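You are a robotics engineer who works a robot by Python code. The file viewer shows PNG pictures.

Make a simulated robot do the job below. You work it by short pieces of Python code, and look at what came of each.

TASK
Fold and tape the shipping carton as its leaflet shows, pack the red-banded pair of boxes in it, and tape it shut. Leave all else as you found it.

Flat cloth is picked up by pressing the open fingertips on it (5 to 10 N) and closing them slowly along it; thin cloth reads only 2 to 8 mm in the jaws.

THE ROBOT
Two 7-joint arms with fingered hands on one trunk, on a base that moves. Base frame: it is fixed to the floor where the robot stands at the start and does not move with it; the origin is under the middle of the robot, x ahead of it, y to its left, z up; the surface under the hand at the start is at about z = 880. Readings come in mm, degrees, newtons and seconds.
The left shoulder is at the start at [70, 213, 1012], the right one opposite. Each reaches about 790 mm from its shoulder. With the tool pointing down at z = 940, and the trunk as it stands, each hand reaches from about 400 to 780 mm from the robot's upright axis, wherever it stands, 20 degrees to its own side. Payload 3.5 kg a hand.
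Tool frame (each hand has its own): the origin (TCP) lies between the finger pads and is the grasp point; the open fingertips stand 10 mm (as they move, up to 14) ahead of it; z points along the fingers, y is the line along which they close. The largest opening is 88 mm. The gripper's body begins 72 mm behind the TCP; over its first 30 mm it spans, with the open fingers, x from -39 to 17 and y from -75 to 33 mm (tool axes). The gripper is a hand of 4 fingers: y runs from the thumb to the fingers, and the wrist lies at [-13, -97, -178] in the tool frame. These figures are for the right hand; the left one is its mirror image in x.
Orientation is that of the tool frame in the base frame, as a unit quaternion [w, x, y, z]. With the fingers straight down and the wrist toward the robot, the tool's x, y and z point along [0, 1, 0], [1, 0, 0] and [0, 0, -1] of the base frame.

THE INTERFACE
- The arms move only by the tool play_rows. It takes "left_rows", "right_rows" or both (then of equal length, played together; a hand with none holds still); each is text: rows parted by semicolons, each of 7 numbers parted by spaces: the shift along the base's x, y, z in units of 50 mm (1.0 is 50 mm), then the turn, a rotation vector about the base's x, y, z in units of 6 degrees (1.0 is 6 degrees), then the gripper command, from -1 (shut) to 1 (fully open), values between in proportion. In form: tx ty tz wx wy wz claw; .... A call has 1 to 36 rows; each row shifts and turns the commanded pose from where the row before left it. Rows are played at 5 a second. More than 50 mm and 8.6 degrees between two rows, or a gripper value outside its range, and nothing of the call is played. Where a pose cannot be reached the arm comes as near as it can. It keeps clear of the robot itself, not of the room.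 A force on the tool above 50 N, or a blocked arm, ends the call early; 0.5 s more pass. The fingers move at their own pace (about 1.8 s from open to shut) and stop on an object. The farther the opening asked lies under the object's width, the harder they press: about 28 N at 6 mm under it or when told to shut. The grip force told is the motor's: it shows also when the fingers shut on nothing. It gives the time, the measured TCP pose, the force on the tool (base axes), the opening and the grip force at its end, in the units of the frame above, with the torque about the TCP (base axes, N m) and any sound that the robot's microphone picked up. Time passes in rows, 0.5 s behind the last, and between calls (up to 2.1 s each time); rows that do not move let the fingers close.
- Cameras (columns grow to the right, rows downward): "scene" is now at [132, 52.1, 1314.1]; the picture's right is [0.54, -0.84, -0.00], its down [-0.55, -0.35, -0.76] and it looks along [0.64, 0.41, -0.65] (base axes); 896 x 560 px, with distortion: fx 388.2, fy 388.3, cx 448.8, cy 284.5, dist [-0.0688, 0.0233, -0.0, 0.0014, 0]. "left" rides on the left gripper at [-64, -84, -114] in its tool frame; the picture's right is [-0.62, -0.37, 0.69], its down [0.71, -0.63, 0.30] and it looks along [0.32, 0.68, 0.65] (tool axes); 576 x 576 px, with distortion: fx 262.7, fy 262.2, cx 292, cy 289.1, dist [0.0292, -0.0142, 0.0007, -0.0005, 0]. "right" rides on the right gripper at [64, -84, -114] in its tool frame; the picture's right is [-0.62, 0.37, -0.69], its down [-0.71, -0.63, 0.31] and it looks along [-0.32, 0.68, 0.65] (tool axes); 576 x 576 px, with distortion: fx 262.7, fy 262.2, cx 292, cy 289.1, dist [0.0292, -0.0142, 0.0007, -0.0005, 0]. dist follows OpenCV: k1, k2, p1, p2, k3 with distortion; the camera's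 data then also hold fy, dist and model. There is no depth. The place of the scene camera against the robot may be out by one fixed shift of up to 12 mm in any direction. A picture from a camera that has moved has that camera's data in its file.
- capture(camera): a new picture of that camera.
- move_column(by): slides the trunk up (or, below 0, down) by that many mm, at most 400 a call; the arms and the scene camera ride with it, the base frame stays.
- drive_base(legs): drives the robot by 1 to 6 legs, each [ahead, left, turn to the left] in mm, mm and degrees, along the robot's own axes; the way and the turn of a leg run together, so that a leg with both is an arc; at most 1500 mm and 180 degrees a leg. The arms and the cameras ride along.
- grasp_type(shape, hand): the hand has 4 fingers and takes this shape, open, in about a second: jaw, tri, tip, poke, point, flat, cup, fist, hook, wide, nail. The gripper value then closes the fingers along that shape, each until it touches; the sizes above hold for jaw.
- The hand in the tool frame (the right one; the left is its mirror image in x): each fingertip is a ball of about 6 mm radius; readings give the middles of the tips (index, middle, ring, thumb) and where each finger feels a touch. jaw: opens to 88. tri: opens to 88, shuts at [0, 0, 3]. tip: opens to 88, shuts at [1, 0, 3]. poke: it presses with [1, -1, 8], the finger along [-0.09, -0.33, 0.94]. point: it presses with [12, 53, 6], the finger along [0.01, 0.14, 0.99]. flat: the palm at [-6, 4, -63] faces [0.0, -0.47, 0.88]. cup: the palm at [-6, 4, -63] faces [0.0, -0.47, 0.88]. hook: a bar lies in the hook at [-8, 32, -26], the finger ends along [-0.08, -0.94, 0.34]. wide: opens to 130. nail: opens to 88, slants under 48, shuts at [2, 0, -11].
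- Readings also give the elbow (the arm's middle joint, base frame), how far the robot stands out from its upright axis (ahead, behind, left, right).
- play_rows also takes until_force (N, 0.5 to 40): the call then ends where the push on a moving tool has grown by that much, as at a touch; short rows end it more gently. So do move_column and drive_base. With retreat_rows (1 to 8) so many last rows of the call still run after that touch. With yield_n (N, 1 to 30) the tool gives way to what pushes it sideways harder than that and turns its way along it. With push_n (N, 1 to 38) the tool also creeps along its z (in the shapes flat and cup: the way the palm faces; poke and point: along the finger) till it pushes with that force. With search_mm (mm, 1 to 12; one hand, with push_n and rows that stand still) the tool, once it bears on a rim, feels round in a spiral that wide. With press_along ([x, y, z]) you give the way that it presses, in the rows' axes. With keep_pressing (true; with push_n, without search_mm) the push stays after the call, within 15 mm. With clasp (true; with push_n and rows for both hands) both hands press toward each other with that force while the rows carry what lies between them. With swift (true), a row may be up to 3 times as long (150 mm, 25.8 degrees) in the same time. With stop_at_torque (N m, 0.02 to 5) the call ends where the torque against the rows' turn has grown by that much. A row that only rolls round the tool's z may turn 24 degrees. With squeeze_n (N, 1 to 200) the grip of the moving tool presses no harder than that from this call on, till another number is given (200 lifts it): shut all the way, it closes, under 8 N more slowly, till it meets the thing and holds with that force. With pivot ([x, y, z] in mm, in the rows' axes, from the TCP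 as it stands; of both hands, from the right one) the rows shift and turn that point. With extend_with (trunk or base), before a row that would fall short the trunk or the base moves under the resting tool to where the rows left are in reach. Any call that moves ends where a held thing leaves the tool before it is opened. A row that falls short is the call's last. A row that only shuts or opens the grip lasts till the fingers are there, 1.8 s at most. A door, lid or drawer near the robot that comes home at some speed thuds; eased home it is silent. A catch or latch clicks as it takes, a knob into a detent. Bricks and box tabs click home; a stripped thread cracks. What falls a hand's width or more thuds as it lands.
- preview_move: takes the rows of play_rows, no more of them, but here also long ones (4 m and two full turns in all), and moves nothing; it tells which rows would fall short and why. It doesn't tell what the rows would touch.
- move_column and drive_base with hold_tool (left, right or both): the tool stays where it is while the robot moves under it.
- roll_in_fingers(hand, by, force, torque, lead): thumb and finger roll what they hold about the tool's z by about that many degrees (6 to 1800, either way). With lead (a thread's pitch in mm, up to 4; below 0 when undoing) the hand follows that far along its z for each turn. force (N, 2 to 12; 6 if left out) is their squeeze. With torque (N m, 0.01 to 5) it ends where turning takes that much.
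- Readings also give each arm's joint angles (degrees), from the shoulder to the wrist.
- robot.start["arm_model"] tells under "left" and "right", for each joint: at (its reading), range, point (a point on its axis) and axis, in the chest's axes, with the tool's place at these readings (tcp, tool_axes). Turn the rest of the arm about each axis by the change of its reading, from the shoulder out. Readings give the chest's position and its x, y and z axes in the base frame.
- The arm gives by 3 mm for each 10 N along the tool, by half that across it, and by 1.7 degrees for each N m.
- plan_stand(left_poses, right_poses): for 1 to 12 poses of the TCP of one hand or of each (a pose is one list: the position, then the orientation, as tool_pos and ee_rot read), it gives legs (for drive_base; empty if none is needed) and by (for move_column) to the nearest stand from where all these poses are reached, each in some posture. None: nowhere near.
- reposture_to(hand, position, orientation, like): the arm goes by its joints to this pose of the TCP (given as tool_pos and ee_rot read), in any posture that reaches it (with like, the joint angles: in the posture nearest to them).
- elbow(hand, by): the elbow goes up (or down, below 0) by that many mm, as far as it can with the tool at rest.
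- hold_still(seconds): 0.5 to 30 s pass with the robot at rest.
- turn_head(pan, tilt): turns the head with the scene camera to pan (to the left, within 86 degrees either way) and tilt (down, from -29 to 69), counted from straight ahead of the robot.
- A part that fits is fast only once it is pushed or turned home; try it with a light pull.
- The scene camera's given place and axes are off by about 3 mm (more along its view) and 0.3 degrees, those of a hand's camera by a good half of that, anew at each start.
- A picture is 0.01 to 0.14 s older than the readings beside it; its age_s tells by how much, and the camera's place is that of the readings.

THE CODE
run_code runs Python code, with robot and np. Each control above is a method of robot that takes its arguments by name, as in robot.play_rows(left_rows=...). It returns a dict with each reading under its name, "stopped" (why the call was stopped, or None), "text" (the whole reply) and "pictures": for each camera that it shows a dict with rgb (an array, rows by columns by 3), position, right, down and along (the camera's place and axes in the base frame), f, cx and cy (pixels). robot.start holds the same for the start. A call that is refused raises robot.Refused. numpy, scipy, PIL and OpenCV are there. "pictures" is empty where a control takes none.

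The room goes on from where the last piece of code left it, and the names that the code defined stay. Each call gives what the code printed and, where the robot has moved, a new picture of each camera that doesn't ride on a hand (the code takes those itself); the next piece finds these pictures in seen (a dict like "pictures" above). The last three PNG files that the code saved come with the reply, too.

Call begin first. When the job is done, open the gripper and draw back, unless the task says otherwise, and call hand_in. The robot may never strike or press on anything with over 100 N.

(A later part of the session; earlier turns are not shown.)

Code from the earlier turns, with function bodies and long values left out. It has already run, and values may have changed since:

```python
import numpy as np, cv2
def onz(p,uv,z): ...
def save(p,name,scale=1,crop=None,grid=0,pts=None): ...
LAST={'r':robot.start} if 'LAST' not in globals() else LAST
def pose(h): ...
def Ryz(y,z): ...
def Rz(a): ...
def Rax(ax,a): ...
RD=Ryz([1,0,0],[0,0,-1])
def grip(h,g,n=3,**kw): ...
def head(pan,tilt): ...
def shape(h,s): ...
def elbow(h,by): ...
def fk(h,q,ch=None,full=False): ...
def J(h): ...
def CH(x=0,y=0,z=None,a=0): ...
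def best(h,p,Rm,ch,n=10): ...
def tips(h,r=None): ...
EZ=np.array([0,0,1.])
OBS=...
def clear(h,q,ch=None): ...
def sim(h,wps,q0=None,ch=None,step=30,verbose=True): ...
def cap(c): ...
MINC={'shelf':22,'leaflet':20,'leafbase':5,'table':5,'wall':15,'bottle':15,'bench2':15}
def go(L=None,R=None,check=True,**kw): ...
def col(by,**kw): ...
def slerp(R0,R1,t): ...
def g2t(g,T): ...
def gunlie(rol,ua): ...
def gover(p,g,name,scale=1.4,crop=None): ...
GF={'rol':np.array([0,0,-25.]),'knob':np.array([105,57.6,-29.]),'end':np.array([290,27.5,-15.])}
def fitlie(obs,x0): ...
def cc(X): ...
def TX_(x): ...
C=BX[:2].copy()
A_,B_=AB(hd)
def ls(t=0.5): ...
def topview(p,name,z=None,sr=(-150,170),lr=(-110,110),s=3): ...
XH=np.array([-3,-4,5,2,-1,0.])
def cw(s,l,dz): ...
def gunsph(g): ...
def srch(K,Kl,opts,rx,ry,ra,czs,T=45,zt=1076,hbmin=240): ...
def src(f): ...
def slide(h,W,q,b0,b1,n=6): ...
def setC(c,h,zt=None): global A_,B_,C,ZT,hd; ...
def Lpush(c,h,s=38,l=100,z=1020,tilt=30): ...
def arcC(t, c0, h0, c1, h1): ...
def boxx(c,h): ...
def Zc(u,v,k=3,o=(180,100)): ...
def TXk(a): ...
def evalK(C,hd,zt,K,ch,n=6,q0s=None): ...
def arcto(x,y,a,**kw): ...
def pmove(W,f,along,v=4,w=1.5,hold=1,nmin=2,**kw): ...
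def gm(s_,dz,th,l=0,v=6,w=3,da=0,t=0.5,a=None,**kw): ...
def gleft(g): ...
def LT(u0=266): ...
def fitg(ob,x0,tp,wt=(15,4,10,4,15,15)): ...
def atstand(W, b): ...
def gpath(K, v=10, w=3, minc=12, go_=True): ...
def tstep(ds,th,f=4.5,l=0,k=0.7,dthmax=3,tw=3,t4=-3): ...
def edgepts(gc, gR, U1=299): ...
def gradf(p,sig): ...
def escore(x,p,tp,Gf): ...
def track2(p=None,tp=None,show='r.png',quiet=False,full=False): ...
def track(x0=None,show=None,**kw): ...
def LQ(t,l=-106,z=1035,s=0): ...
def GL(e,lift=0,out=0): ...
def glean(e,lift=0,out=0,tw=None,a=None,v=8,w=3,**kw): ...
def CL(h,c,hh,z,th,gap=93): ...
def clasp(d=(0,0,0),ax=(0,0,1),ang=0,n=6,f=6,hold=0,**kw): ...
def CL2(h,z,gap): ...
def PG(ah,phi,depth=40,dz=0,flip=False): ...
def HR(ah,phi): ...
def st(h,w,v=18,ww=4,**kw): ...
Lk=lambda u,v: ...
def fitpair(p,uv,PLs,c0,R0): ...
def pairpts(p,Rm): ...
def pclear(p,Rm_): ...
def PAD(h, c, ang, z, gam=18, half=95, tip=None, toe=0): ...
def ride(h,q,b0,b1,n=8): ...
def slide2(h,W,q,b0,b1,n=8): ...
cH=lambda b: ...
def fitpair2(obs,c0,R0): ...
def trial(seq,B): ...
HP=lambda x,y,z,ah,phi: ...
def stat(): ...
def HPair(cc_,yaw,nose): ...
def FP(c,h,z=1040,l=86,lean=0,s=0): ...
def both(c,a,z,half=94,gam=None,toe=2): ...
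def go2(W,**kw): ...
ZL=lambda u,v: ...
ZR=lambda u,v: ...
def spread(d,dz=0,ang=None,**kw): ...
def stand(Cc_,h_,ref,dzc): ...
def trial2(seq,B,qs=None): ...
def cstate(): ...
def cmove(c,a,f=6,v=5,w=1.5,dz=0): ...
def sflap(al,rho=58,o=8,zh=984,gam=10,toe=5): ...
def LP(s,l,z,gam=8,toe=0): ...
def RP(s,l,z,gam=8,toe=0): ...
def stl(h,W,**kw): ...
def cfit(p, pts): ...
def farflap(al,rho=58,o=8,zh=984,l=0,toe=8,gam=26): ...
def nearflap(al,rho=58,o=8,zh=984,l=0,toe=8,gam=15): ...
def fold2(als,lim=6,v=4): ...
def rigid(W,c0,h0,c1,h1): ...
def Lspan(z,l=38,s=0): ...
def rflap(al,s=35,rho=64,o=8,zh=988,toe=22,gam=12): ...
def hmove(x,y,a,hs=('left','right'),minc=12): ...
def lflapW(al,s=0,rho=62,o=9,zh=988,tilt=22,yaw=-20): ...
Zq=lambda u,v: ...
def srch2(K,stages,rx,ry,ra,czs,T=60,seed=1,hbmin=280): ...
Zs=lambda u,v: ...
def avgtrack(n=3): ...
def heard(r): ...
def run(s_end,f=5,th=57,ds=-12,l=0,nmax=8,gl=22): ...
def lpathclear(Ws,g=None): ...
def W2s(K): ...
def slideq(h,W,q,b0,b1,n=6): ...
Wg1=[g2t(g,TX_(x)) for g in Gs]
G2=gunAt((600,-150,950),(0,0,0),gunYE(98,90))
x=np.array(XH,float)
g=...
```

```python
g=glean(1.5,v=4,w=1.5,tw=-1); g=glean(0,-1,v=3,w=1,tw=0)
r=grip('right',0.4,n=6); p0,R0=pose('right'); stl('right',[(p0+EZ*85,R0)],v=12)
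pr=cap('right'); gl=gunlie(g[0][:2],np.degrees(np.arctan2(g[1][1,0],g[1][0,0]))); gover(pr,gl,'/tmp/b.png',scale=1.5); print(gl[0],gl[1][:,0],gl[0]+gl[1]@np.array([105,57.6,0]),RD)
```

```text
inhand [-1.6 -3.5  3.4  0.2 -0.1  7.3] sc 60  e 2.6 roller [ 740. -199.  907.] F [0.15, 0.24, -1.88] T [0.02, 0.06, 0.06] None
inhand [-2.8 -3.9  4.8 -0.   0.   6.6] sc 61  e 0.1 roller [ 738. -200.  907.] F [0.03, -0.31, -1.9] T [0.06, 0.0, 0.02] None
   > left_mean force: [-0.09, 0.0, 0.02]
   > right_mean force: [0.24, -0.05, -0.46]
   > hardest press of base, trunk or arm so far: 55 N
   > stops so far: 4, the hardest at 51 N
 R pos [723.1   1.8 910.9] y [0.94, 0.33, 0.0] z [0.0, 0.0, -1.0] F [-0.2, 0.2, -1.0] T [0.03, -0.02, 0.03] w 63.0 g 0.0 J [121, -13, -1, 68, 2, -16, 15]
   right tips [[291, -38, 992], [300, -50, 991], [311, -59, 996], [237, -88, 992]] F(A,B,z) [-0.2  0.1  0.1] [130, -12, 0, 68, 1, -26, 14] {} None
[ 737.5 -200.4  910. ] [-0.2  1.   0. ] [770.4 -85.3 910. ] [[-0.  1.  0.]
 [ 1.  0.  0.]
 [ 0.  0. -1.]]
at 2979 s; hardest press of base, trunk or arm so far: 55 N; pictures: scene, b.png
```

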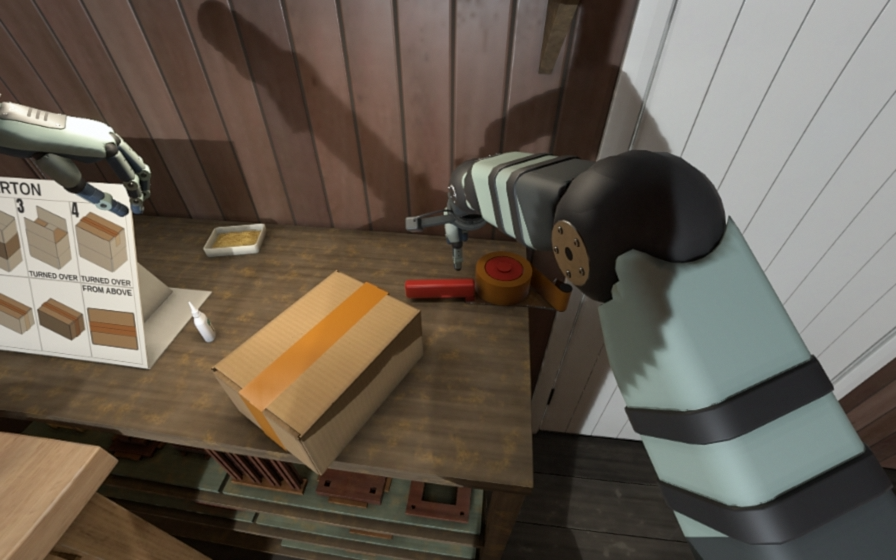

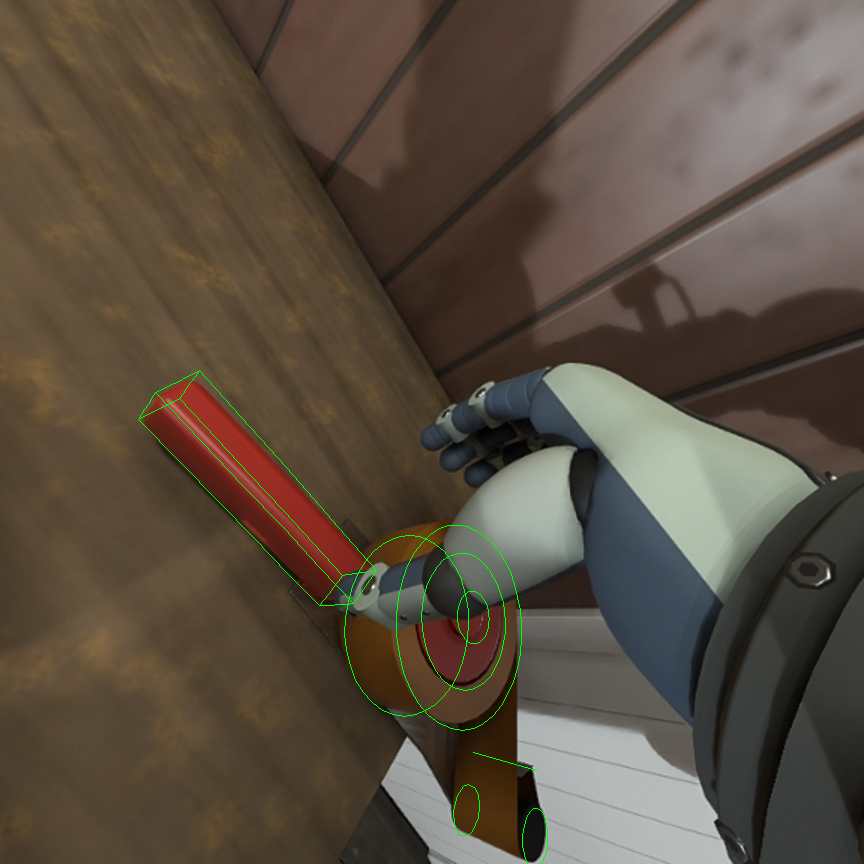

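```python
def Rpush(l,z=928,s=0,tilt=35): 
    R_=Rz(-3)@Rax(A_,tilt)@Ryz(A_,-EZ); return cw(s,l,0)*[1,1,0]+EZ*z,R_
r=grip('right',1,n=3,quiet=True)
Wa=(np.array([600,-70,1040.]),slerp(pose('right')[1],Rpush(0)[1],0.6)); q=J('right')
for W in (Wa,Rpush(-135,990),Rpush(-110),Rpush(-25)): q,*_=sim('right',[W],q)
```

```text
sim right: err 0 margin 11 q [159, 3, 18, 117, 20, 1, 39] elb [ 317. -274. 1388.] {}
 sim right: err 0 margin 11 q [148, -12, 59, 128, 62, 8, 99] elb [ 311. -180. 1355.] {}
 sim right: err 0 margin 5 q [134, -18, 55, 120, 67, 16, 100] elb [ 344. -135. 1299.] {'carton': 50}
 sim right: err 0 margin 2 q [124, -21, 57, 95, 69, 14, 82] elb [ 357. -113. 1258.] {'carton': -30}
at 2981 s; hardest press of base, trunk or arm so far: 55 N; pictures: scene
```

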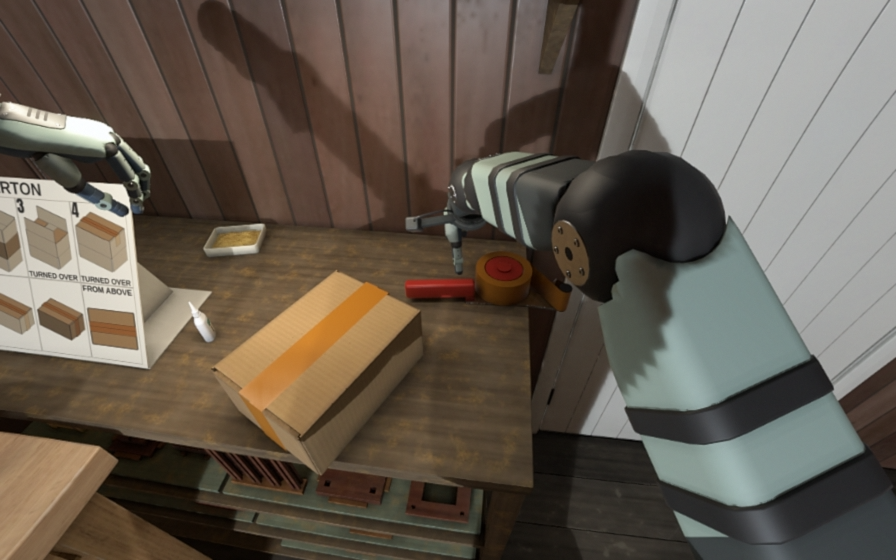

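```python
p=cap('scene')
save(p,'/tmp/a.png',1.6)
print(LAST['r']['robot x, y, heading'],pose('left'),pose('right'),J('left'),J('right'))
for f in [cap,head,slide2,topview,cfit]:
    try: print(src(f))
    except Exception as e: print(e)
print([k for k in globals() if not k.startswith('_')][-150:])
```

```text
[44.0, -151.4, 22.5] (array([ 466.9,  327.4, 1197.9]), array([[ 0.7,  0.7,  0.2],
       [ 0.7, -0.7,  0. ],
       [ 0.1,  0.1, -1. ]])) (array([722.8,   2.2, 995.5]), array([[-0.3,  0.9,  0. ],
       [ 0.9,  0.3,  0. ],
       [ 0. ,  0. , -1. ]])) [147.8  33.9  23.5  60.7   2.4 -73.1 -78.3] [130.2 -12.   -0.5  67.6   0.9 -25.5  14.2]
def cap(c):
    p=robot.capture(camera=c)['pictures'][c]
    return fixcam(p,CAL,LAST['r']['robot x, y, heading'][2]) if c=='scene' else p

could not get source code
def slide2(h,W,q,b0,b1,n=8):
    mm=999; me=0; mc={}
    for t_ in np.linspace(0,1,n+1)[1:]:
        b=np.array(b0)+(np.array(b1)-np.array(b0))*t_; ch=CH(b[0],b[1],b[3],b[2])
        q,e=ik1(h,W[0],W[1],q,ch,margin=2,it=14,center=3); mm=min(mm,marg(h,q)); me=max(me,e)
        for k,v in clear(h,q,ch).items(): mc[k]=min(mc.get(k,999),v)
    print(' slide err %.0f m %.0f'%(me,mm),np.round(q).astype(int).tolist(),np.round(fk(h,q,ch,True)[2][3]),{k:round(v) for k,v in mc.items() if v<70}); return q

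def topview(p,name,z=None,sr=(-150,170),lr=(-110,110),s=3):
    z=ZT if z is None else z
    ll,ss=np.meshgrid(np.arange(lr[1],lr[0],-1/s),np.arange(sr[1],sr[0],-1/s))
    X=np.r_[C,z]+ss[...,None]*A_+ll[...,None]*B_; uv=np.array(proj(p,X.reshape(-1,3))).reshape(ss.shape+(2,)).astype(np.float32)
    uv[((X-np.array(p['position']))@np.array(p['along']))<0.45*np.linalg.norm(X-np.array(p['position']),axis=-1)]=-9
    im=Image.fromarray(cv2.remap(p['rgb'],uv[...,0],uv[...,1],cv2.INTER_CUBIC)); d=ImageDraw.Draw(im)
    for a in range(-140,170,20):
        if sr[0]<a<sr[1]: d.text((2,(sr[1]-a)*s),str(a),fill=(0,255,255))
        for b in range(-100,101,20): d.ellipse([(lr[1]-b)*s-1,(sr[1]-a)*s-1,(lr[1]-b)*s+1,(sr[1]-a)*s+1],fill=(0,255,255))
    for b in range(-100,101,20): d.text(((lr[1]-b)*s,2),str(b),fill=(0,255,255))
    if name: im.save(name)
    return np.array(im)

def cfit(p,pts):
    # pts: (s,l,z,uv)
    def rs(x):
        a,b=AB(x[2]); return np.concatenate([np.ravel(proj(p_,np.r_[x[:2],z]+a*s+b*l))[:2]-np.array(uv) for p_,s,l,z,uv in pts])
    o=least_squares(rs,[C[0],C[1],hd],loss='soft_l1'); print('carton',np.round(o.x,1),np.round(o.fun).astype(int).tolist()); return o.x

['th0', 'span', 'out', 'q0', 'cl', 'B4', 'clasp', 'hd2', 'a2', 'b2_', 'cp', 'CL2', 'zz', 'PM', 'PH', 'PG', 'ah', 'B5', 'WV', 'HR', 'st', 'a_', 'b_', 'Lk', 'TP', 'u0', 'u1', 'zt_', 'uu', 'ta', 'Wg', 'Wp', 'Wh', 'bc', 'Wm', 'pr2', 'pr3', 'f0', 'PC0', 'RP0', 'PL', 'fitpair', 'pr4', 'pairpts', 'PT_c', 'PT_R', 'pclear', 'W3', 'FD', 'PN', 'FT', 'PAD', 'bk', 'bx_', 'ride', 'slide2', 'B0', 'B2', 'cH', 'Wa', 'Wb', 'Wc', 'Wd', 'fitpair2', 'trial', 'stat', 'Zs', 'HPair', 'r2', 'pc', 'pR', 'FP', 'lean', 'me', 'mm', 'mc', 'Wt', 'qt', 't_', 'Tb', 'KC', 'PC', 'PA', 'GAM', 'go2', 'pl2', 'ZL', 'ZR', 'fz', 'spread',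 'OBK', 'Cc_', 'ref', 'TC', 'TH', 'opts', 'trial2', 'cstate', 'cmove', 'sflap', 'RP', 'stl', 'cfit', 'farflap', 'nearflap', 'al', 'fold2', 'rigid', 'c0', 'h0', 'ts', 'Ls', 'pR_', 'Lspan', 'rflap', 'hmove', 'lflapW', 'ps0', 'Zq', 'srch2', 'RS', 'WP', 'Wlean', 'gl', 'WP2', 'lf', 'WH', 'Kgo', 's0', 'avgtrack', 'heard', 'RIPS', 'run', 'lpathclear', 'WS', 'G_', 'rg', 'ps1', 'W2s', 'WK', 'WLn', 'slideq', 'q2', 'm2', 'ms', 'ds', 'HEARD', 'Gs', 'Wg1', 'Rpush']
at 2981 s; hardest press of base, trunk or arm so far: 55 N; pictures: a.png
```

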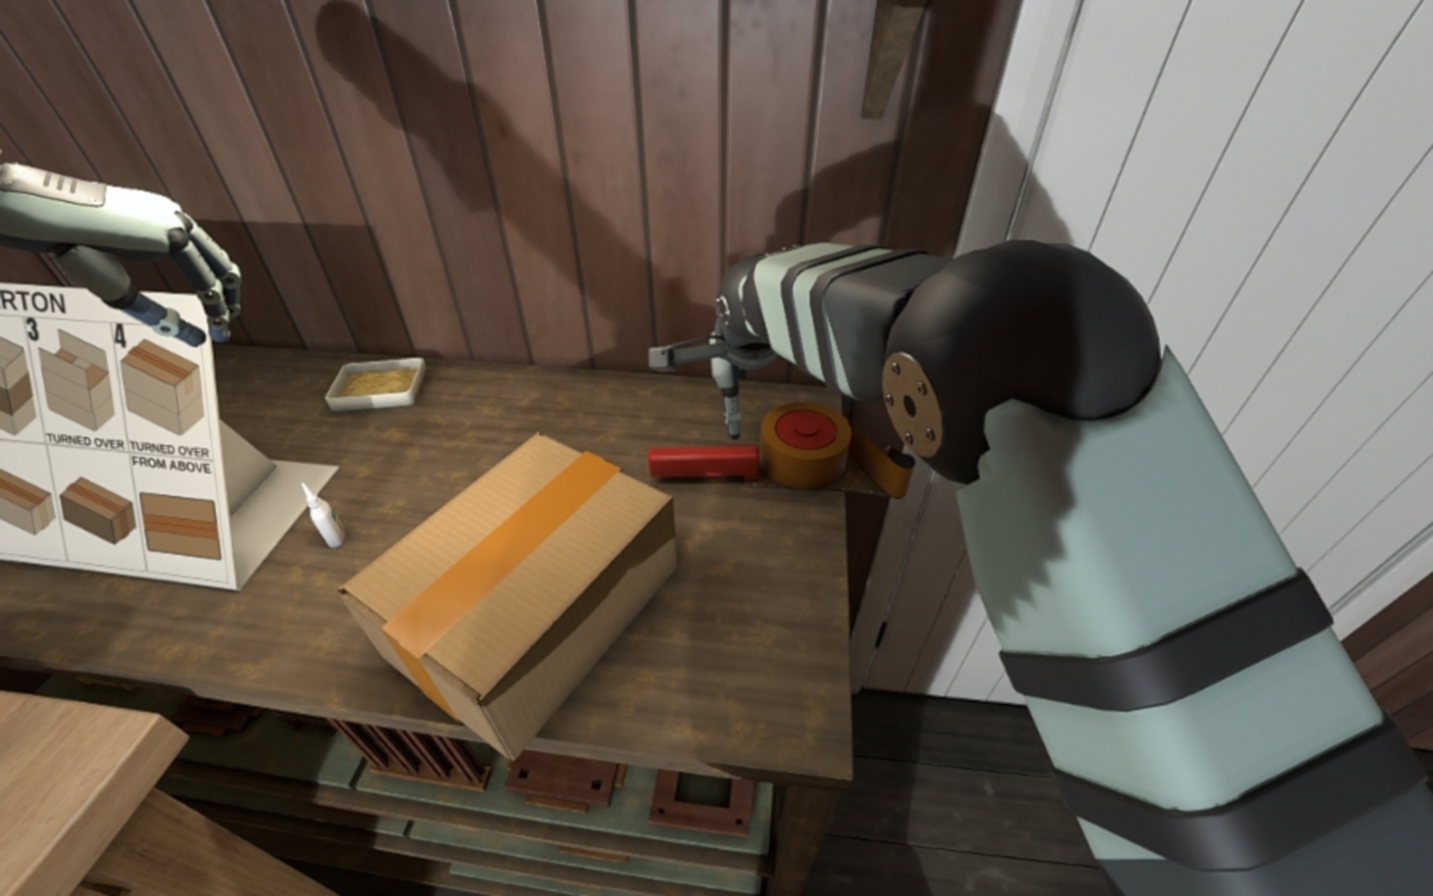

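```python
OC=OBS.pop('carton')
print(LAST['r']['chest position'])
for B in [(-80,-60,1114,10),(-80,-150,1114,10),(-40,-150,1114,22),(-80,-150,1200,22),(-80,-60,1200,0),(-40,-250,1114,30),(-80,-150,1040,22)]:
    ch=CH(*B)
    for tilt in (20,35):
        print(B,tilt,best('right',*Rpush(-110,tilt=tilt),ch),'|',best('right',*Rpush(-20,tilt=tilt),ch))
print(np.round(Rpush(-110)[1],2),np.round(RD,2))
```

```text
[47.9, -147.8, 1122.2]
(-80, -60, 1114, 10) 20 m19 q[124, -4, 54, 96, 60, 9, 47] elb[ 264. -171. 1264.] | m12 q[57, -11, 125, 74, -29, 97, -117] elb[ 254. -135.  974.]
(-80, -60, 1114, 10) 35 m27 q[121, 4, 54, 106, 55, 27, 54] elb[ 281. -212. 1254.] | m17 q[49, -6, 127, 86, -29, 87, -110] elb[ 242. -166.  936.]
(-80, -150, 1114, 10) 20 m13 q[56, -10, 124, 81, -18, 102, -105] elb[ 253. -233.  966.] | none
(-80, -150, 1114, 10) 35 m19 q[50, -4, 119, 90, -36, 92, -109] elb[ 247. -262.  939.] | m6 q[59, -17, 126, 63, 0, 80, -78] elb[ 245. -197.  987.]
(-40, -150, 1114, 22) 20 m13 q[127, -10, 51, 96, 65, 3, 62] elb[ 298. -167. 1273.] | m11 q[62, -9, 118, 71, -37, 104, -111] elb[ 316. -158.  990.]
(-40, -150, 1114, 22) 35 m19 q[125, -4, 52, 107, 63, 22, 76] elb[ 317. -189. 1269.] | m20 q[56, -1, 117, 86, -32, 95, -96] elb[ 323. -199.  959.]
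(-80, -150, 1200, 22) 20 m15 q[49, 8, 114, 89, -39, 100, -109] elb[ 283. -250. 1015.] | m13 q[54, -10, 125, 60, -21, 87, -99] elb[ 259. -164. 1045.]
(-80, -150, 1200, 22) 35 m28 q[43, 14, 115, 98, -40, 87, -100] elb[ 273. -287.  993.] | m22 q[48, -1, 121, 74, -20, 78, -87] elb[ 264. -208. 1015.]
(-80, -60, 1200, 0) 20 m18 q[43, -5, 120, 85, -20, 90, -110] elb[ 199. -222.  999.] | m3 q[60, -20, 122, 53, 28, 77, -63] elb[ 227. -150. 1077.]
(-80, -60, 1200, 0) 35 m23 q[36, 1, 124, 94, -15, 77, -100] elb[ 175. -253.  971.] | m11 q[49, -12, 119, 69, 1, 70, -79] elb[ 210. -189. 1023.]
(-40, -250, 1114, 30) 20 m6 q[121, -17, 48, 76, 68, -5, 58] elb[ 286. -188. 1241.] | m5 q[67, -18, 129, 48, -17, 94, -93] elb[ 293. -174. 1026.]
(-40, -250, 1114, 30) 35 m13 q[121, -10, 51, 90, 66, 15, 73] elb[ 310. -210. 1245.] | m13 q[60, -10, 121, 64, -32, 89, -93] elb[ 309. -207.  986.]
(-80, -150, 1040, 22) 20 m16 q[134, -7, 50, 88, 63, -7, 50] elb[ 248. -189. 1229.] | m10 q[70, -13, 129, 62, -34, 104, -119] elb[ 281. -138.  963.]
(-80, -150, 1040, 22) 35 m24 q[133, 2, 53, 101, 60, 12, 63] elb[ 270. -225. 1229.] | m16 q[63, -7, 127, 77, -39, 97, -112] elb[ 289. -170.  924.]
[[ 0.3  0.9  0.2]
 [ 0.8 -0.4  0.5]
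 [ 0.6 -0.  -0.8]] [[-0.  1.  0.]
 [ 1.  0.  0.]
 [ 0.  0. -1.]]
at 2981 s; hardest press of base, trunk or arm so far: 55 N; pictures: none, as the robot has not moved
```

```python
print(np.round(A_,2),np.round(B_,2))
def Vp(l,z=940,s=0,tilt=0,lean=0,yaw=0):
    return cw(s,l,0)*[1,1,0]+EZ*z, Rax(A_,tilt)@Rz(yaw)@Rax(B_,lean)@Ryz(A_,-EZ)
for B in [(44,-151,1122,22.5),(-40,-150,1122,10),(-80,-60,1122,0),(-60,-100,1160,0),(-100,-100,1122,10)]:
    ch=CH(*B)
    for h in ('right','left'):
        for tilt,lean in ((0,0),(15,0),(15,-20)):
            q0=J(h); p0,R0=fk(h,q0,ch)
            W=[Vp(-125,1070,tilt=tilt,lean=lean),Vp(-125,tilt=tilt,lean=lean),Vp(-25,tilt=tilt,lean=lean)]
            q,me,mm,mc=sim(h,W,q0=q0,ch=ch,verbose=False)
            print(B,h,tilt,lean,'err %.0f m %.0f'%(me,mm),np.round(q).astype(int).tolist(),{k:round(v) for k,v in mc.items() if v<40})
```

```text
[ 0.9 -0.3  0. ] [ 0.3  0.9 -0. ]
(44, -151, 1122, 22.5) right 0 0 err 33 m 2 [117, -21, 64, 68, 82, -7, 35] {}
(44, -151, 1122, 22.5) right 15 0 err 3 m 2 [117, -21, 66, 73, 82, 2, 49] {}
(44, -151, 1122, 22.5) right 15 -20 err 51 m 2 [119, -21, 62, 85, 82, 11, 58] {}
(44, -151, 1122, 22.5) left 0 0 err 0 m 12 [126, 33, 48, 109, 30, -2, -54] {}
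(44, -151, 1122, 22.5) left 15 0 err 0 m 9 [128, 26, 50, 115, 38, 12, -53] {}
(44, -151, 1122, 22.5) left 15 -20 err 0 m 9 [121, 44, 48, 125, 15, 30, -76] {}
(-40, -150, 1122, 10) right 0 0 err 68 m 2 [95, -21, 97, 46, 82, 37, -2] {}
(-40, -150, 1122, 10) right 15 0 err 50 m 2 [83, -21, 122, 43, 82, 66, -9] {}
(-40, -150, 1122, 10) right 15 -20 err 41 m 2 [67, -21, 102, 62, -13, 99, -87] {}
(-40, -150, 1122, 10) left 0 0 err 0 m 14 [129, 36, 37, 100, 26, -6, -54] {}
(-40, -150, 1122, 10) left 15 0 err 0 m 11 [132, 30, 37, 106, 32, 8, -53] {}
(-40, -150, 1122, 10) left 15 -20 err 0 m 10 [127, 47, 36, 117, 12, 26, -73] {}
(-80, -60, 1122, 0) right 0 0 err 62 m 2 [78, -21, 131, 44, 80, 75, -34] {}
(-80, -60, 1122, 0) right 15 0 err 40 m 2 [80, -21, 127, 44, 77, 69, -24] {}
(-80, -60, 1122, 0) right 15 -20 err 16 m 2 [68, -21, 111, 62, 18, 93, -69] {}
(-80, -60, 1122, 0) left 0 0 err 0 m 15 [131, 35, 37, 102, 30, 0, -43] {}
(-80, -60, 1122, 0) left 15 0 err 0 m 12 [133, 25, 36, 106, 38, 10, -40] {}
(-80, -60, 1122, 0) left 15 -20 err 0 m 10 [130, 40, 34, 118, 19, 35, -56] {}
(-60, -100, 1160, 0) right 0 0 err 80 m 2 [55, -21, 126, 65, 11, 96, -95] {}
(-60, -100, 1160, 0) right 15 0 err 31 m 2 [53, -21, 123, 67, 1, 88, -95] {}
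(-60, -100, 1160, 0) right 15 -20 err 28 m 2 [64, -21, 102, 64, 7, 91, -71] {}
(-60, -100, 1160, 0) left 0 0 err 0 m 13 [129, 42, 32, 106, 26, 4, -50] {'shelf': 23}
(-60, -100, 1160, 0) left 15 0 err 0 m 10 [131, 32, 30, 111, 32, 16, -45] {'shelf': 25}
(-60, -100, 1160, 0) left 15 -20 err 0 m 9 [128, 48, 25, 121, 6, 37, -70] {'shelf': 29}
(-100, -100, 1122, 10) right 0 0 err 26 m 2 [66, -21, 131, 52, -8, 97, -113] {}
(-100, -100, 1122, 10) right 15 0 err 0 m 2 [78, -21, 136, 37, 58, 79, -45] {}
(-100, -100, 1122, 10) right 15 -20 err 8 m 2 [76, -21, 116, 46, 52, 87, -36] {}
(-100, -100, 1122, 10) left 0 0 err 0 m 19 [123, 23, 40, 85, 24, -11, -48] {}
(-100, -100, 1122, 10) left 15 0 err 0 m 16 [125, 16, 40, 90, 32, 1, -49] {}
(-100, -100, 1122, 10) left 15 -20 err 0 m 15 [123, 30, 38, 104, 12, 24, -61] {}
at 2981 s; hardest press of base, trunk or arm so far: 55 N; pictures: none, as the robot has not moved
```

```python
OBS['carton']=OC
print(MINC)
grip('left',1,18)
st('left',Vp(-60,1130,s=-10))
st('left',Vp(-135,1050,s=-10))
p=cap('scene'); save(p,'/tmp/a.png',1.4)
q=cap('left'); save(q,'/tmp/b.png',1.2)
print([np.round(cc(x)).tolist() for x in tips('left')])
```

```text
{'shelf': 22, 'leaflet': 20, 'leafbase': 5, 'table': 5, 'wall': 15, 'bottle': 15, 'bench2': 15, 'bracket': 15, 'carton': 8, 'tray': 10, 'leafback': 15, 'gusset': 12, 'pair': 6}
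   > left_mean force: [0.0, 0.02, 0.03]
   > right_mean force: [0.06, 0.01, 0.01]
   > hardest press of base, trunk or arm so far: 55 N
   > stops so far: 4, the hardest at 51 N
 L pos [ 467.6  326.  1197. ] y [0.67, -0.73, 0.12] z [0.18, 0.0, -0.98] F [0.5, -0.2, -0.4] T [-0.01, -0.04, -0.02] w 81.2 g 0.1 J [148, 34, 23, 61, 2, -73, -78]
  [ 463.   97. 1129.] elb [  95.  198. 1382.] F [0.1, 0.5, 0.1] {} [162, 21, 36, 106, 19, -31, -35] None
  [ 438.   28. 1050.] elb [ 119.  179. 1381.] F [0.5, -0.4, -0.6] {} [158, 16, 42, 122, 19, -12, -24] None
[[36.0, -139.0, 1048.0], [37.0, -124.0, 1046.0], [38.0, -111.0, 1050.0], [-61.0, -135.0, 1050.0]]
at 2997 s; hardest press of base, trunk or arm so far: 55 N; pictures: scene, a.png, b.png
```

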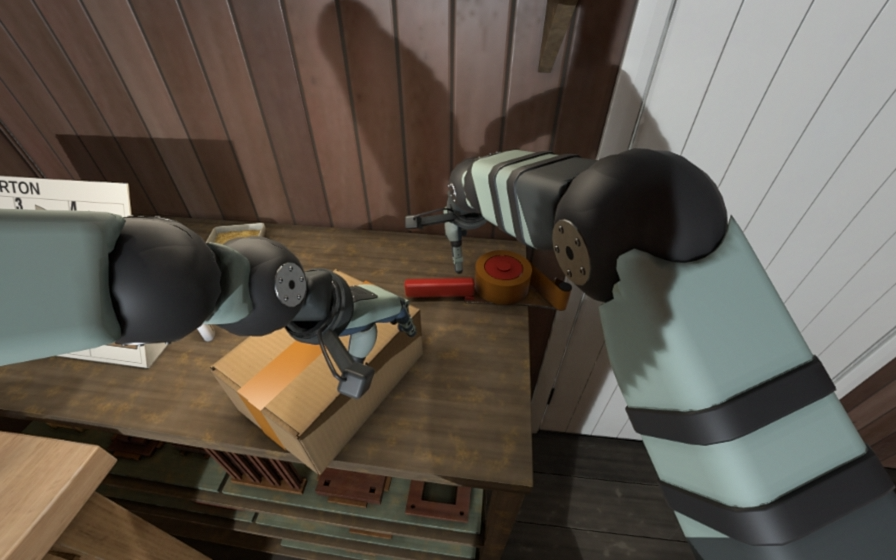

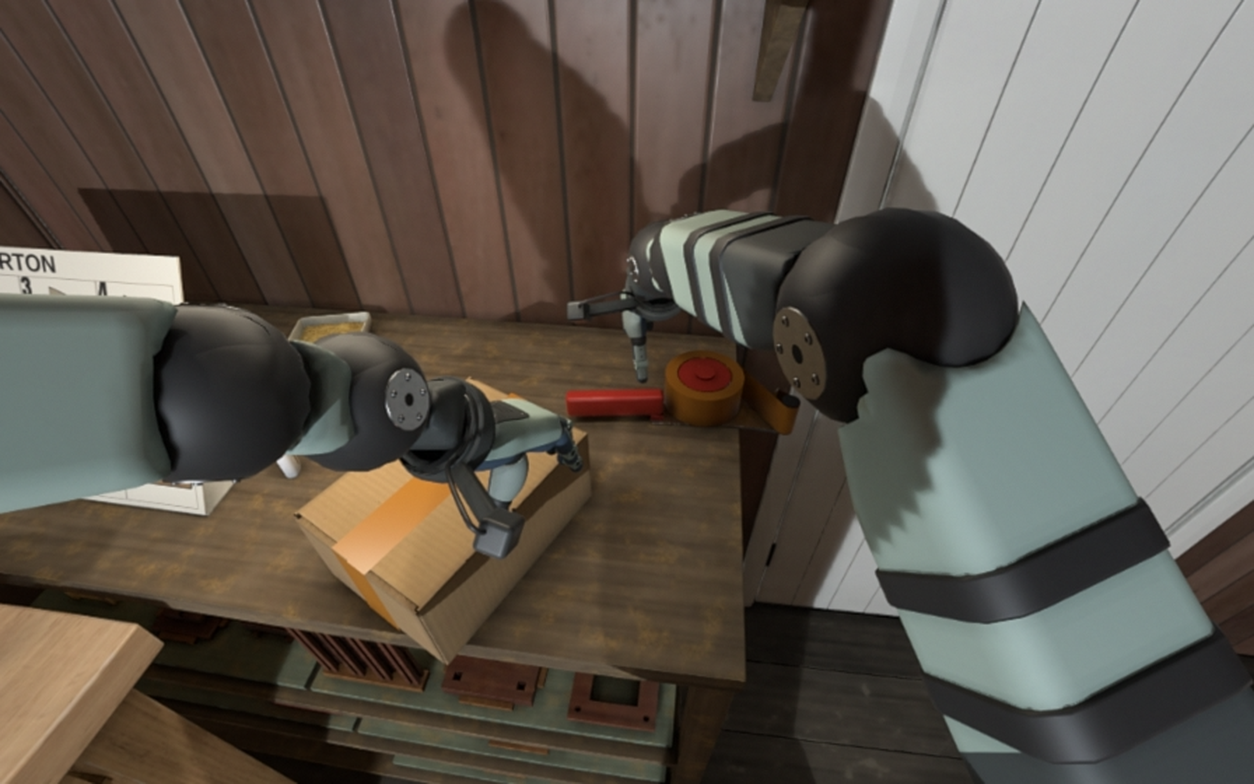

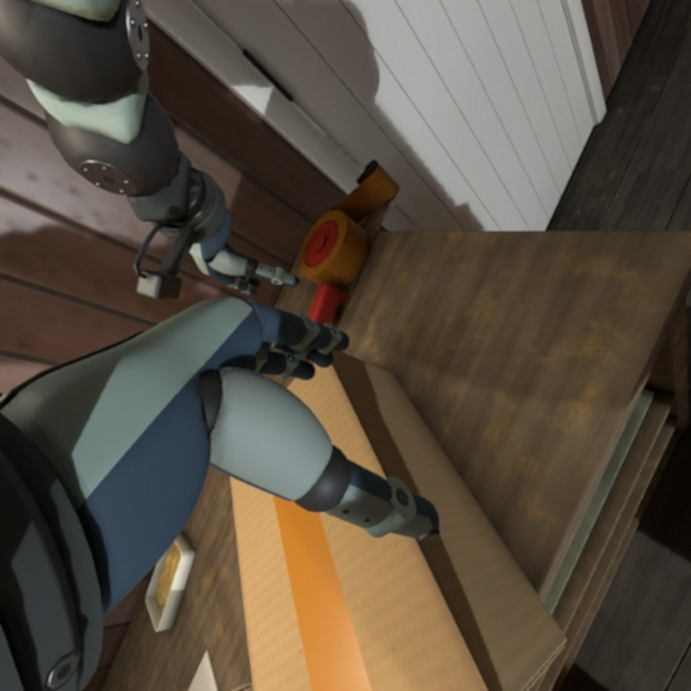

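```python
st('left',Vp(-130,945,s=-10,tilt=8),until_force=5)
OBS.pop('carton')
r=stl('left',[Vp(-95,945,s=-10,tilt=8)],until_force=8)
r=stl('left',[Vp(-60,945,s=-10,tilt=8)],until_force=8)
p=cap('scene'); save(p,'/tmp/a.png',1.4)
```

```text
[440.  32. 946.] elb [ 193.  156. 1350.] F [0.6, -0.9, -0.4] {'carton': 32} [147, 6, 39, 127, 19, 11, -24] None
   left tips [[40, -98, 941], [41, -84, 942], [42, -71, 947], [-57, -94, 944]] F(A,B,z) [ 0.9 -1.8  0.5] [145, 10, 34, 123, 16, 9, -32] {} None
   left tips [[37, -65, 943], [38, -50, 944], [38, -37, 949], [-60, -61, 945]] F(A,B,z) [ 0.4 -0.7  0. ] [144, 14, 30, 121, 14, 7, -38] {} None
at 3009 s; hardest press of base, trunk or arm so far: 55 N; pictures: scene, a.png
```

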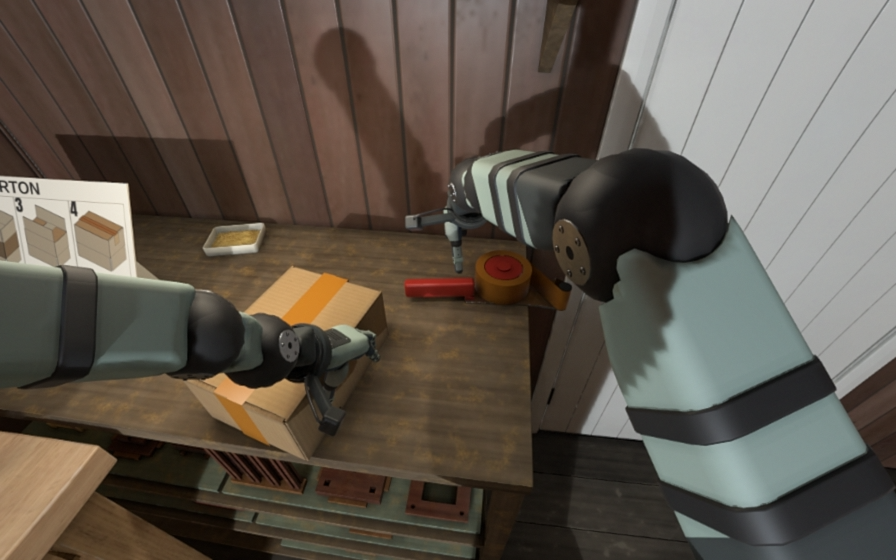

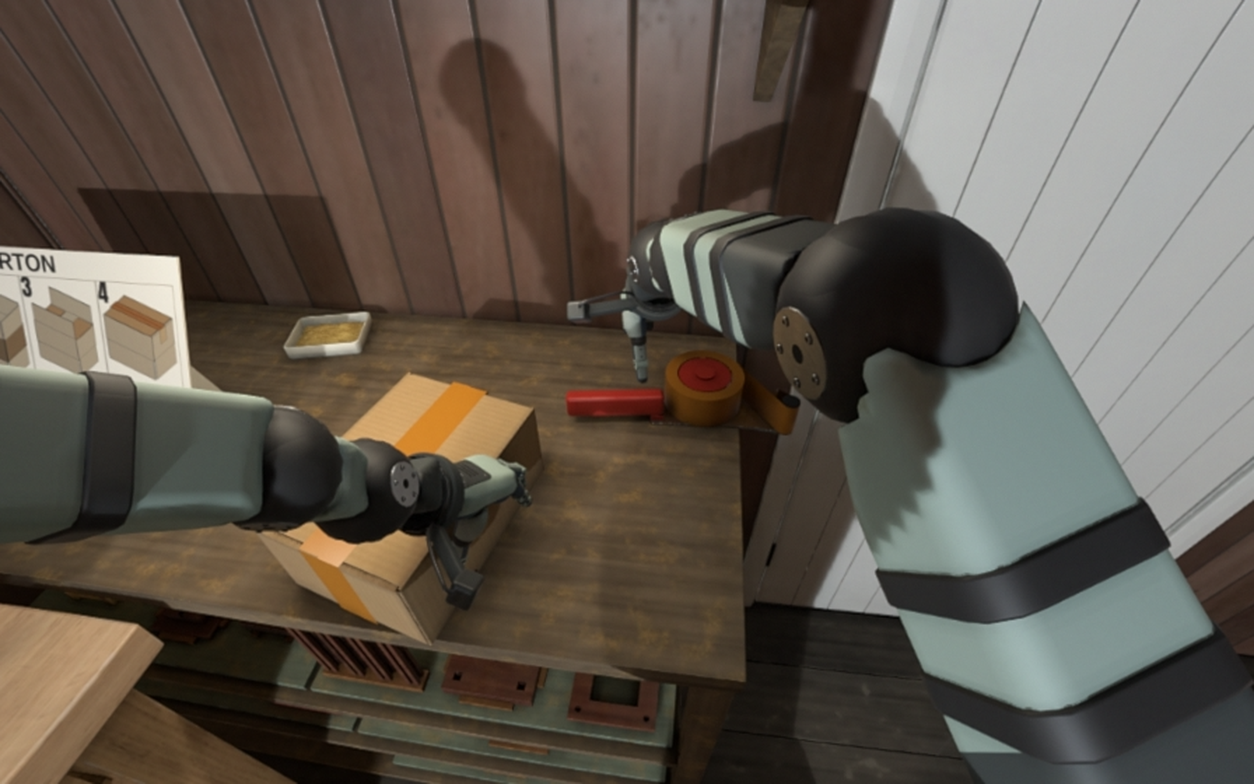

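```python
r=stl('left',[Vp(-25,945,s=0,tilt=8)],until_force=8)
r=stl('left',[Vp(-55,945,s=0,tilt=8),Vp(-55,1060,s=0,tilt=0)],until_force=8,v=16)
st('left',(np.array([430,300,1180.]),Rz(-15)@Vp(0)[1]))
p=cap('scene'); save(p,'/tmp/a.png',1.6)
```

```text
left tips [[46, -29, 942], [47, -14, 943], [49, -2, 948], [-46, -24, 944]] F(A,B,z) [ 0.2 -0.5 -0.6] [142, 16, 27, 115, 12, 3, -44] {} None
   left tips [[45, -59, 1059], [46, -44, 1058], [48, -30, 1060], [-52, -54, 1060]] F(A,B,z) [-0.4  0.2  0.2] [155, 20, 34, 111, 16, -20, -36] {} None
  [ 431.  297. 1178.] elb [  83.  252. 1350.] F [0.0, -0.3, 0.1] {} [159, 31, 16, 77, 9, -66, -68] None
at 3025 s; hardest press of base, trunk or arm so far: 55 N; pictures: scene, a.png
```

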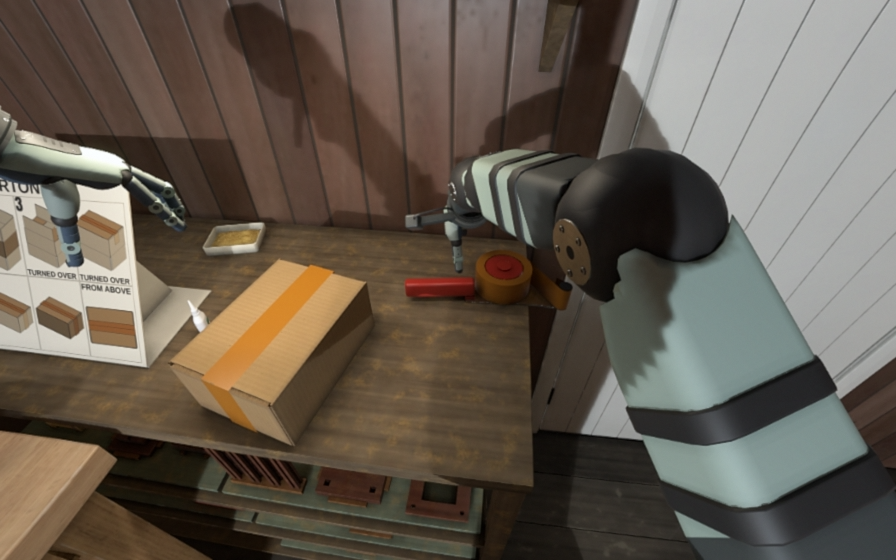

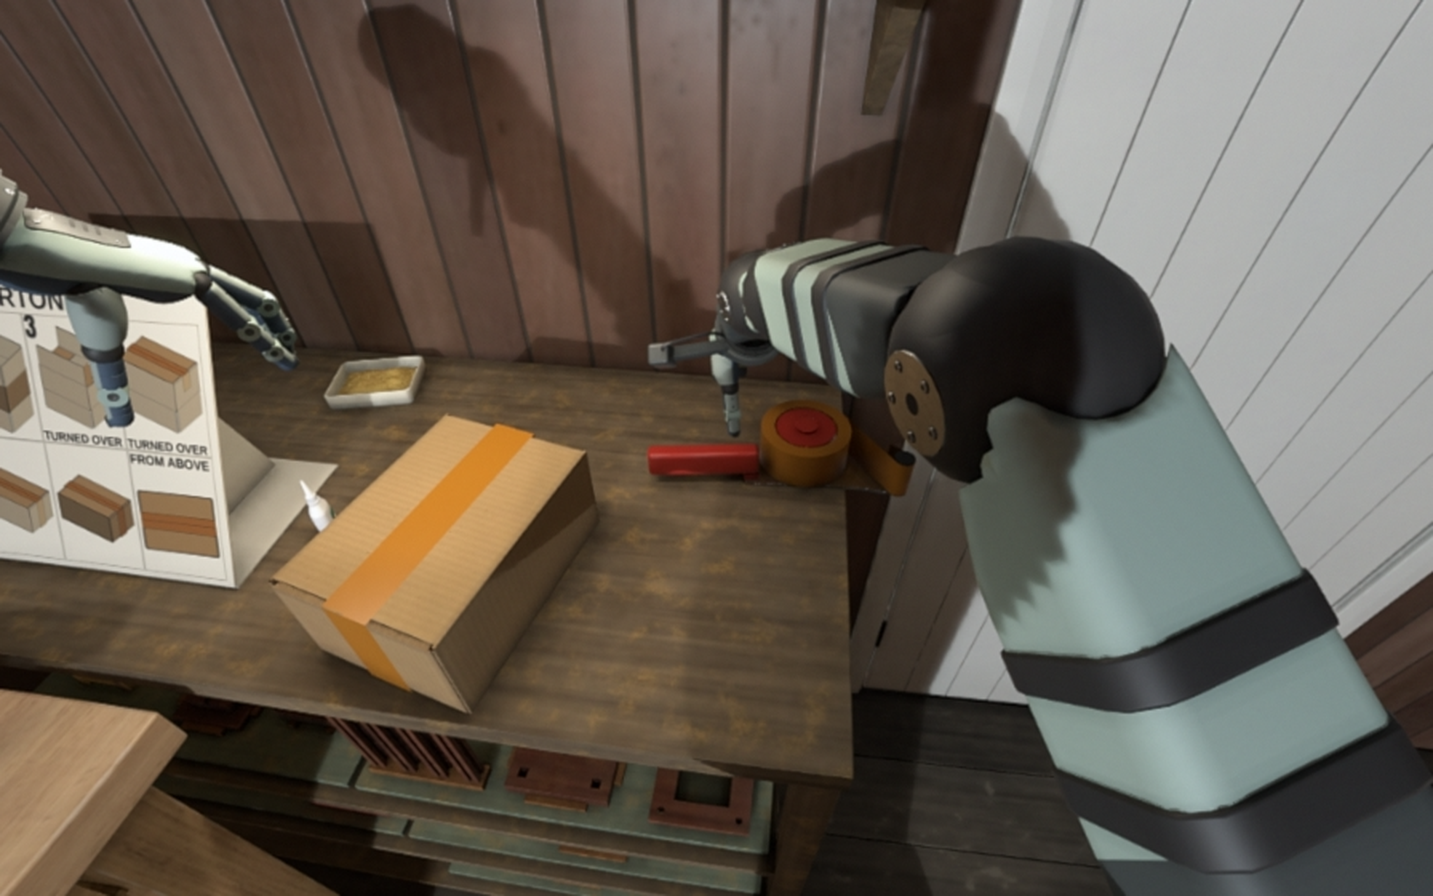

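```python
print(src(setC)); print(GF)
for uv in [(274,581),(433,648),(585,451),(449,416)]:
    print(np.round(onz(p,np.array(uv)/1.6,991.5)))
P4=np.array([onz(p,np.array(uv)/1.6,991.5) for uv in [(274,581),(433,648),(585,451),(449,416)]])
c_=P4.mean(0); d_=(P4[2]+P4[3]-P4[0]-P4[1]); print(c_,np.degrees(np.arctan2(d_[1],d_[0])))
gover(p,gunlie((737,-200),102),'/tmp/a.png',4,crop=(390,220,600,330))
gover(p,gunlie((525,13),4.4),'/tmp/b.png',1.6)
```

```text
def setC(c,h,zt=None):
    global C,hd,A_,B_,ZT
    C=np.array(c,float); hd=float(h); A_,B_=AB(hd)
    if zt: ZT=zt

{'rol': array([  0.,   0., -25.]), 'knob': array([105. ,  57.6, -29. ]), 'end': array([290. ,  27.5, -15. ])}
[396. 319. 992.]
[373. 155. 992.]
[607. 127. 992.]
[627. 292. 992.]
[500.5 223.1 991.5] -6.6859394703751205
at 3025 s; hardest press of base, trunk or arm so far: 55 N; pictures: a.png, b.png
```

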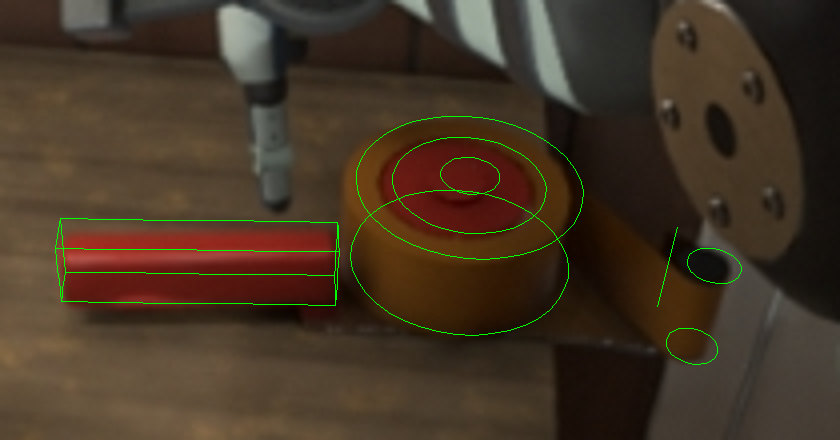

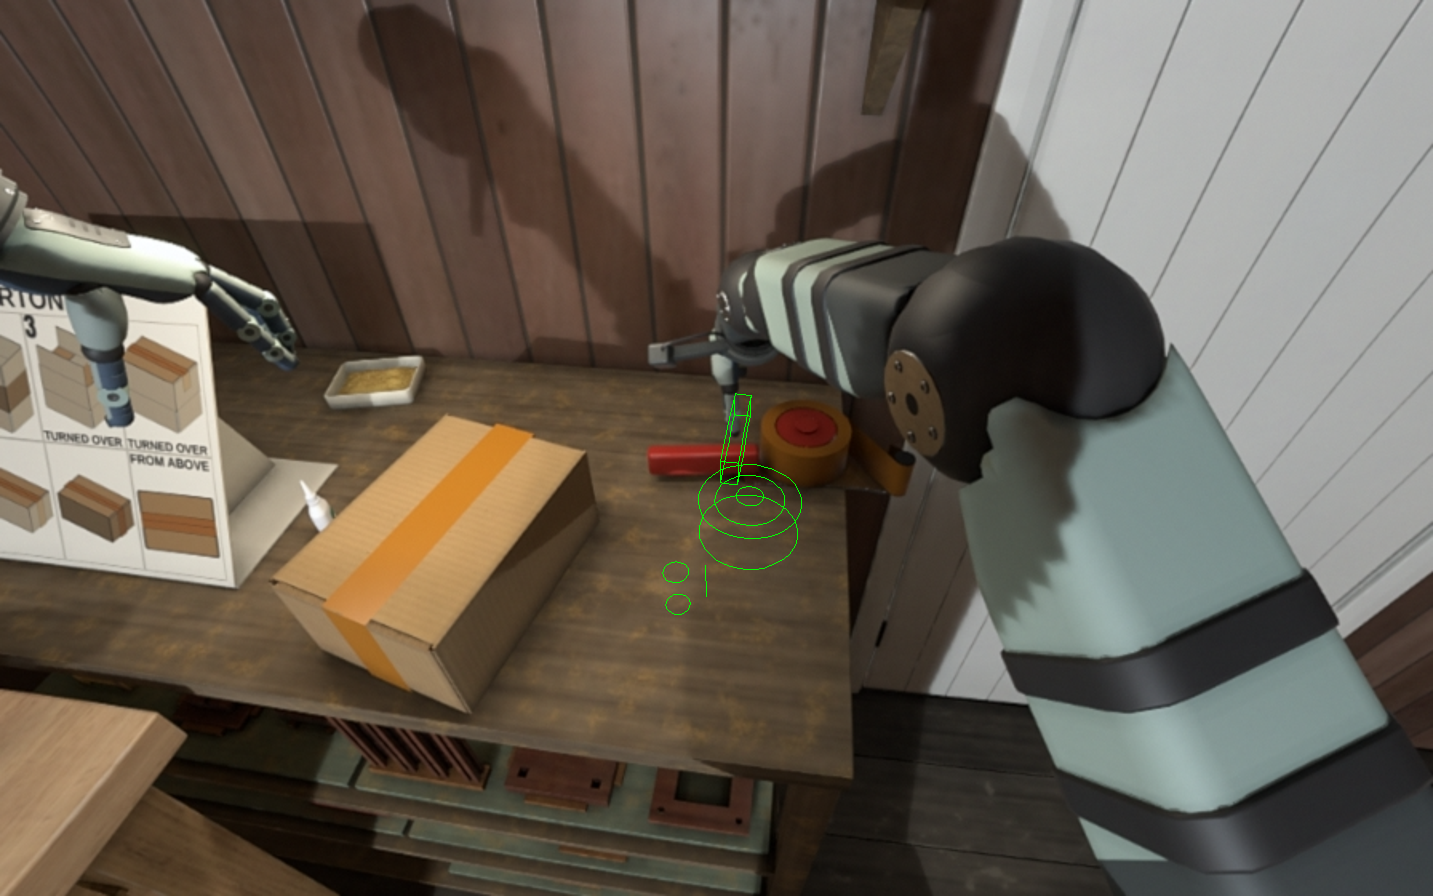

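```python
setC((500.5,223.1),-6.7)
OBS['carton']=(np.r_[C,880.],[A_,B_,EZ],(-122,-87,0),(122,87,112))
for yaw in (-10,-25,-40,-55,-70,-86):
    print('handle',yaw,end=' '); sim('right',[(np.array([722,2,909.]),Rz(12)@RD),(np.array([722,2,909.]),Rz(yaw)@RD)])
for y0 in (40,60,80):
    print('roll',y0)
    W=[(np.array([768,-81,990.]),Rz(y0)@RD),(np.array([768,-81,917.]),Rz(y0)@RD)]
    sim('right',W); sim('right',W+[(np.array([634,-36,920.]),Rz(y0-98)@RD)])
```

```text
handle -10  sim right: err 0 margin 6 q [114, -17, 8, 54, 34, -29, 27] elb [ 407. -135. 1207.] {'carton': 39}
handle -25  sim right: err 1 margin 2 q [102, -21, 7, 29, 53, -41, 22] elb [ 404. -114. 1146.] {'carton': 39}
handle -40  sim right: err 68 margin 2 q [108, -21, 5, 44, 53, -52, 44] elb [ 401. -116. 1175.] {'table': 68, 'carton': 39}
handle -55  sim right: err 106 margin 2 q [111, -21, 5, 50, 52, -61, 60] elb [ 398. -118. 1189.] {'table': 63, 'carton': 39}
handle -70  sim right: err 108 margin 2 q [90, -18, -30, 6, -1, -96, 108] elb [ 427. -140. 1091.] {'table': 65, 'carton': 39}
handle -86  sim right: err 111 margin 2 q [88, -16, -34, 4, 0, -105, 120] elb [ 432. -148. 1083.] {'table': 64, 'carton': 39}
roll 40
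 sim right: err 0 margin 16 q [118, 6, -3, 61, -15, -22, -14] elb [ 457. -244. 1229.] {}
 sim right: err 7 margin 2 q [111, -21, 25, 45, 82, -39, 40] elb [ 391. -111. 1189.] {'carton': 50}
roll 60
 sim right: err 0 margin 15 q [110, 12, 0, 46, -28, -35, -27] elb [ 475. -267. 1191.] {}
 sim right: err 0 margin 6 q [123, -17, 25, 70, 61, -30, 46] elb [ 385. -134. 1246.] {'carton': 45}
roll 80
 sim right: err 0 margin 13 q [96, 15, 28, 21, -13, -63, -60] elb [ 485. -267. 1123.] {}
 sim right: err 0 margin 13 q [126, -6, 34, 83, 57, -12, 32] elb [ 406. -179. 1269.] {'carton': 61}
at 3025 s; hardest press of base, trunk or arm so far: 55 N; pictures: none, as the robot has not moved
```

```python
o=np.array([390,220])
x=fitlie([(p,'knob',o+np.array([458,183])/4),(p,'rol',o+np.array([706,265])/4),(p,'end',o+np.array([72,240])/4)],[737,-200,102])
g=gunlie(x[:2],x[2]); hub=g[0]+g[1]@GF['knob']; print(hub)
shape('right','wide')
Rm=Rz(63)@RD
st('right',(np.array([hub[0],hub[1],1000.])+Rm[:,0]*5,Rm))
q=cap('right'); gover(q,g,'/tmp/a.png',1.6)
print(np.round(tips('right')))
```

```text
lie [ 734.5 -197.7  102.8] [ 0.9 -1.2  0.3  0.4 -1.1  0.3]
[767.3 -82.6 939. ]
  [764. -80. 999.] elb [ 462. -273. 1228.] F [0.8, 0.2, -0.4] {} [117, 12, 0, 43, -34, -44, -22] None
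[[ 791.  -15. 1012.]
 [ 804.  -21. 1010.]
 [ 817.  -27. 1014.]
 [ 732. -142. 1012.]]
at 3029 s; hardest press of base, trunk or arm so far: 55 N; pictures: scene, a.png
```

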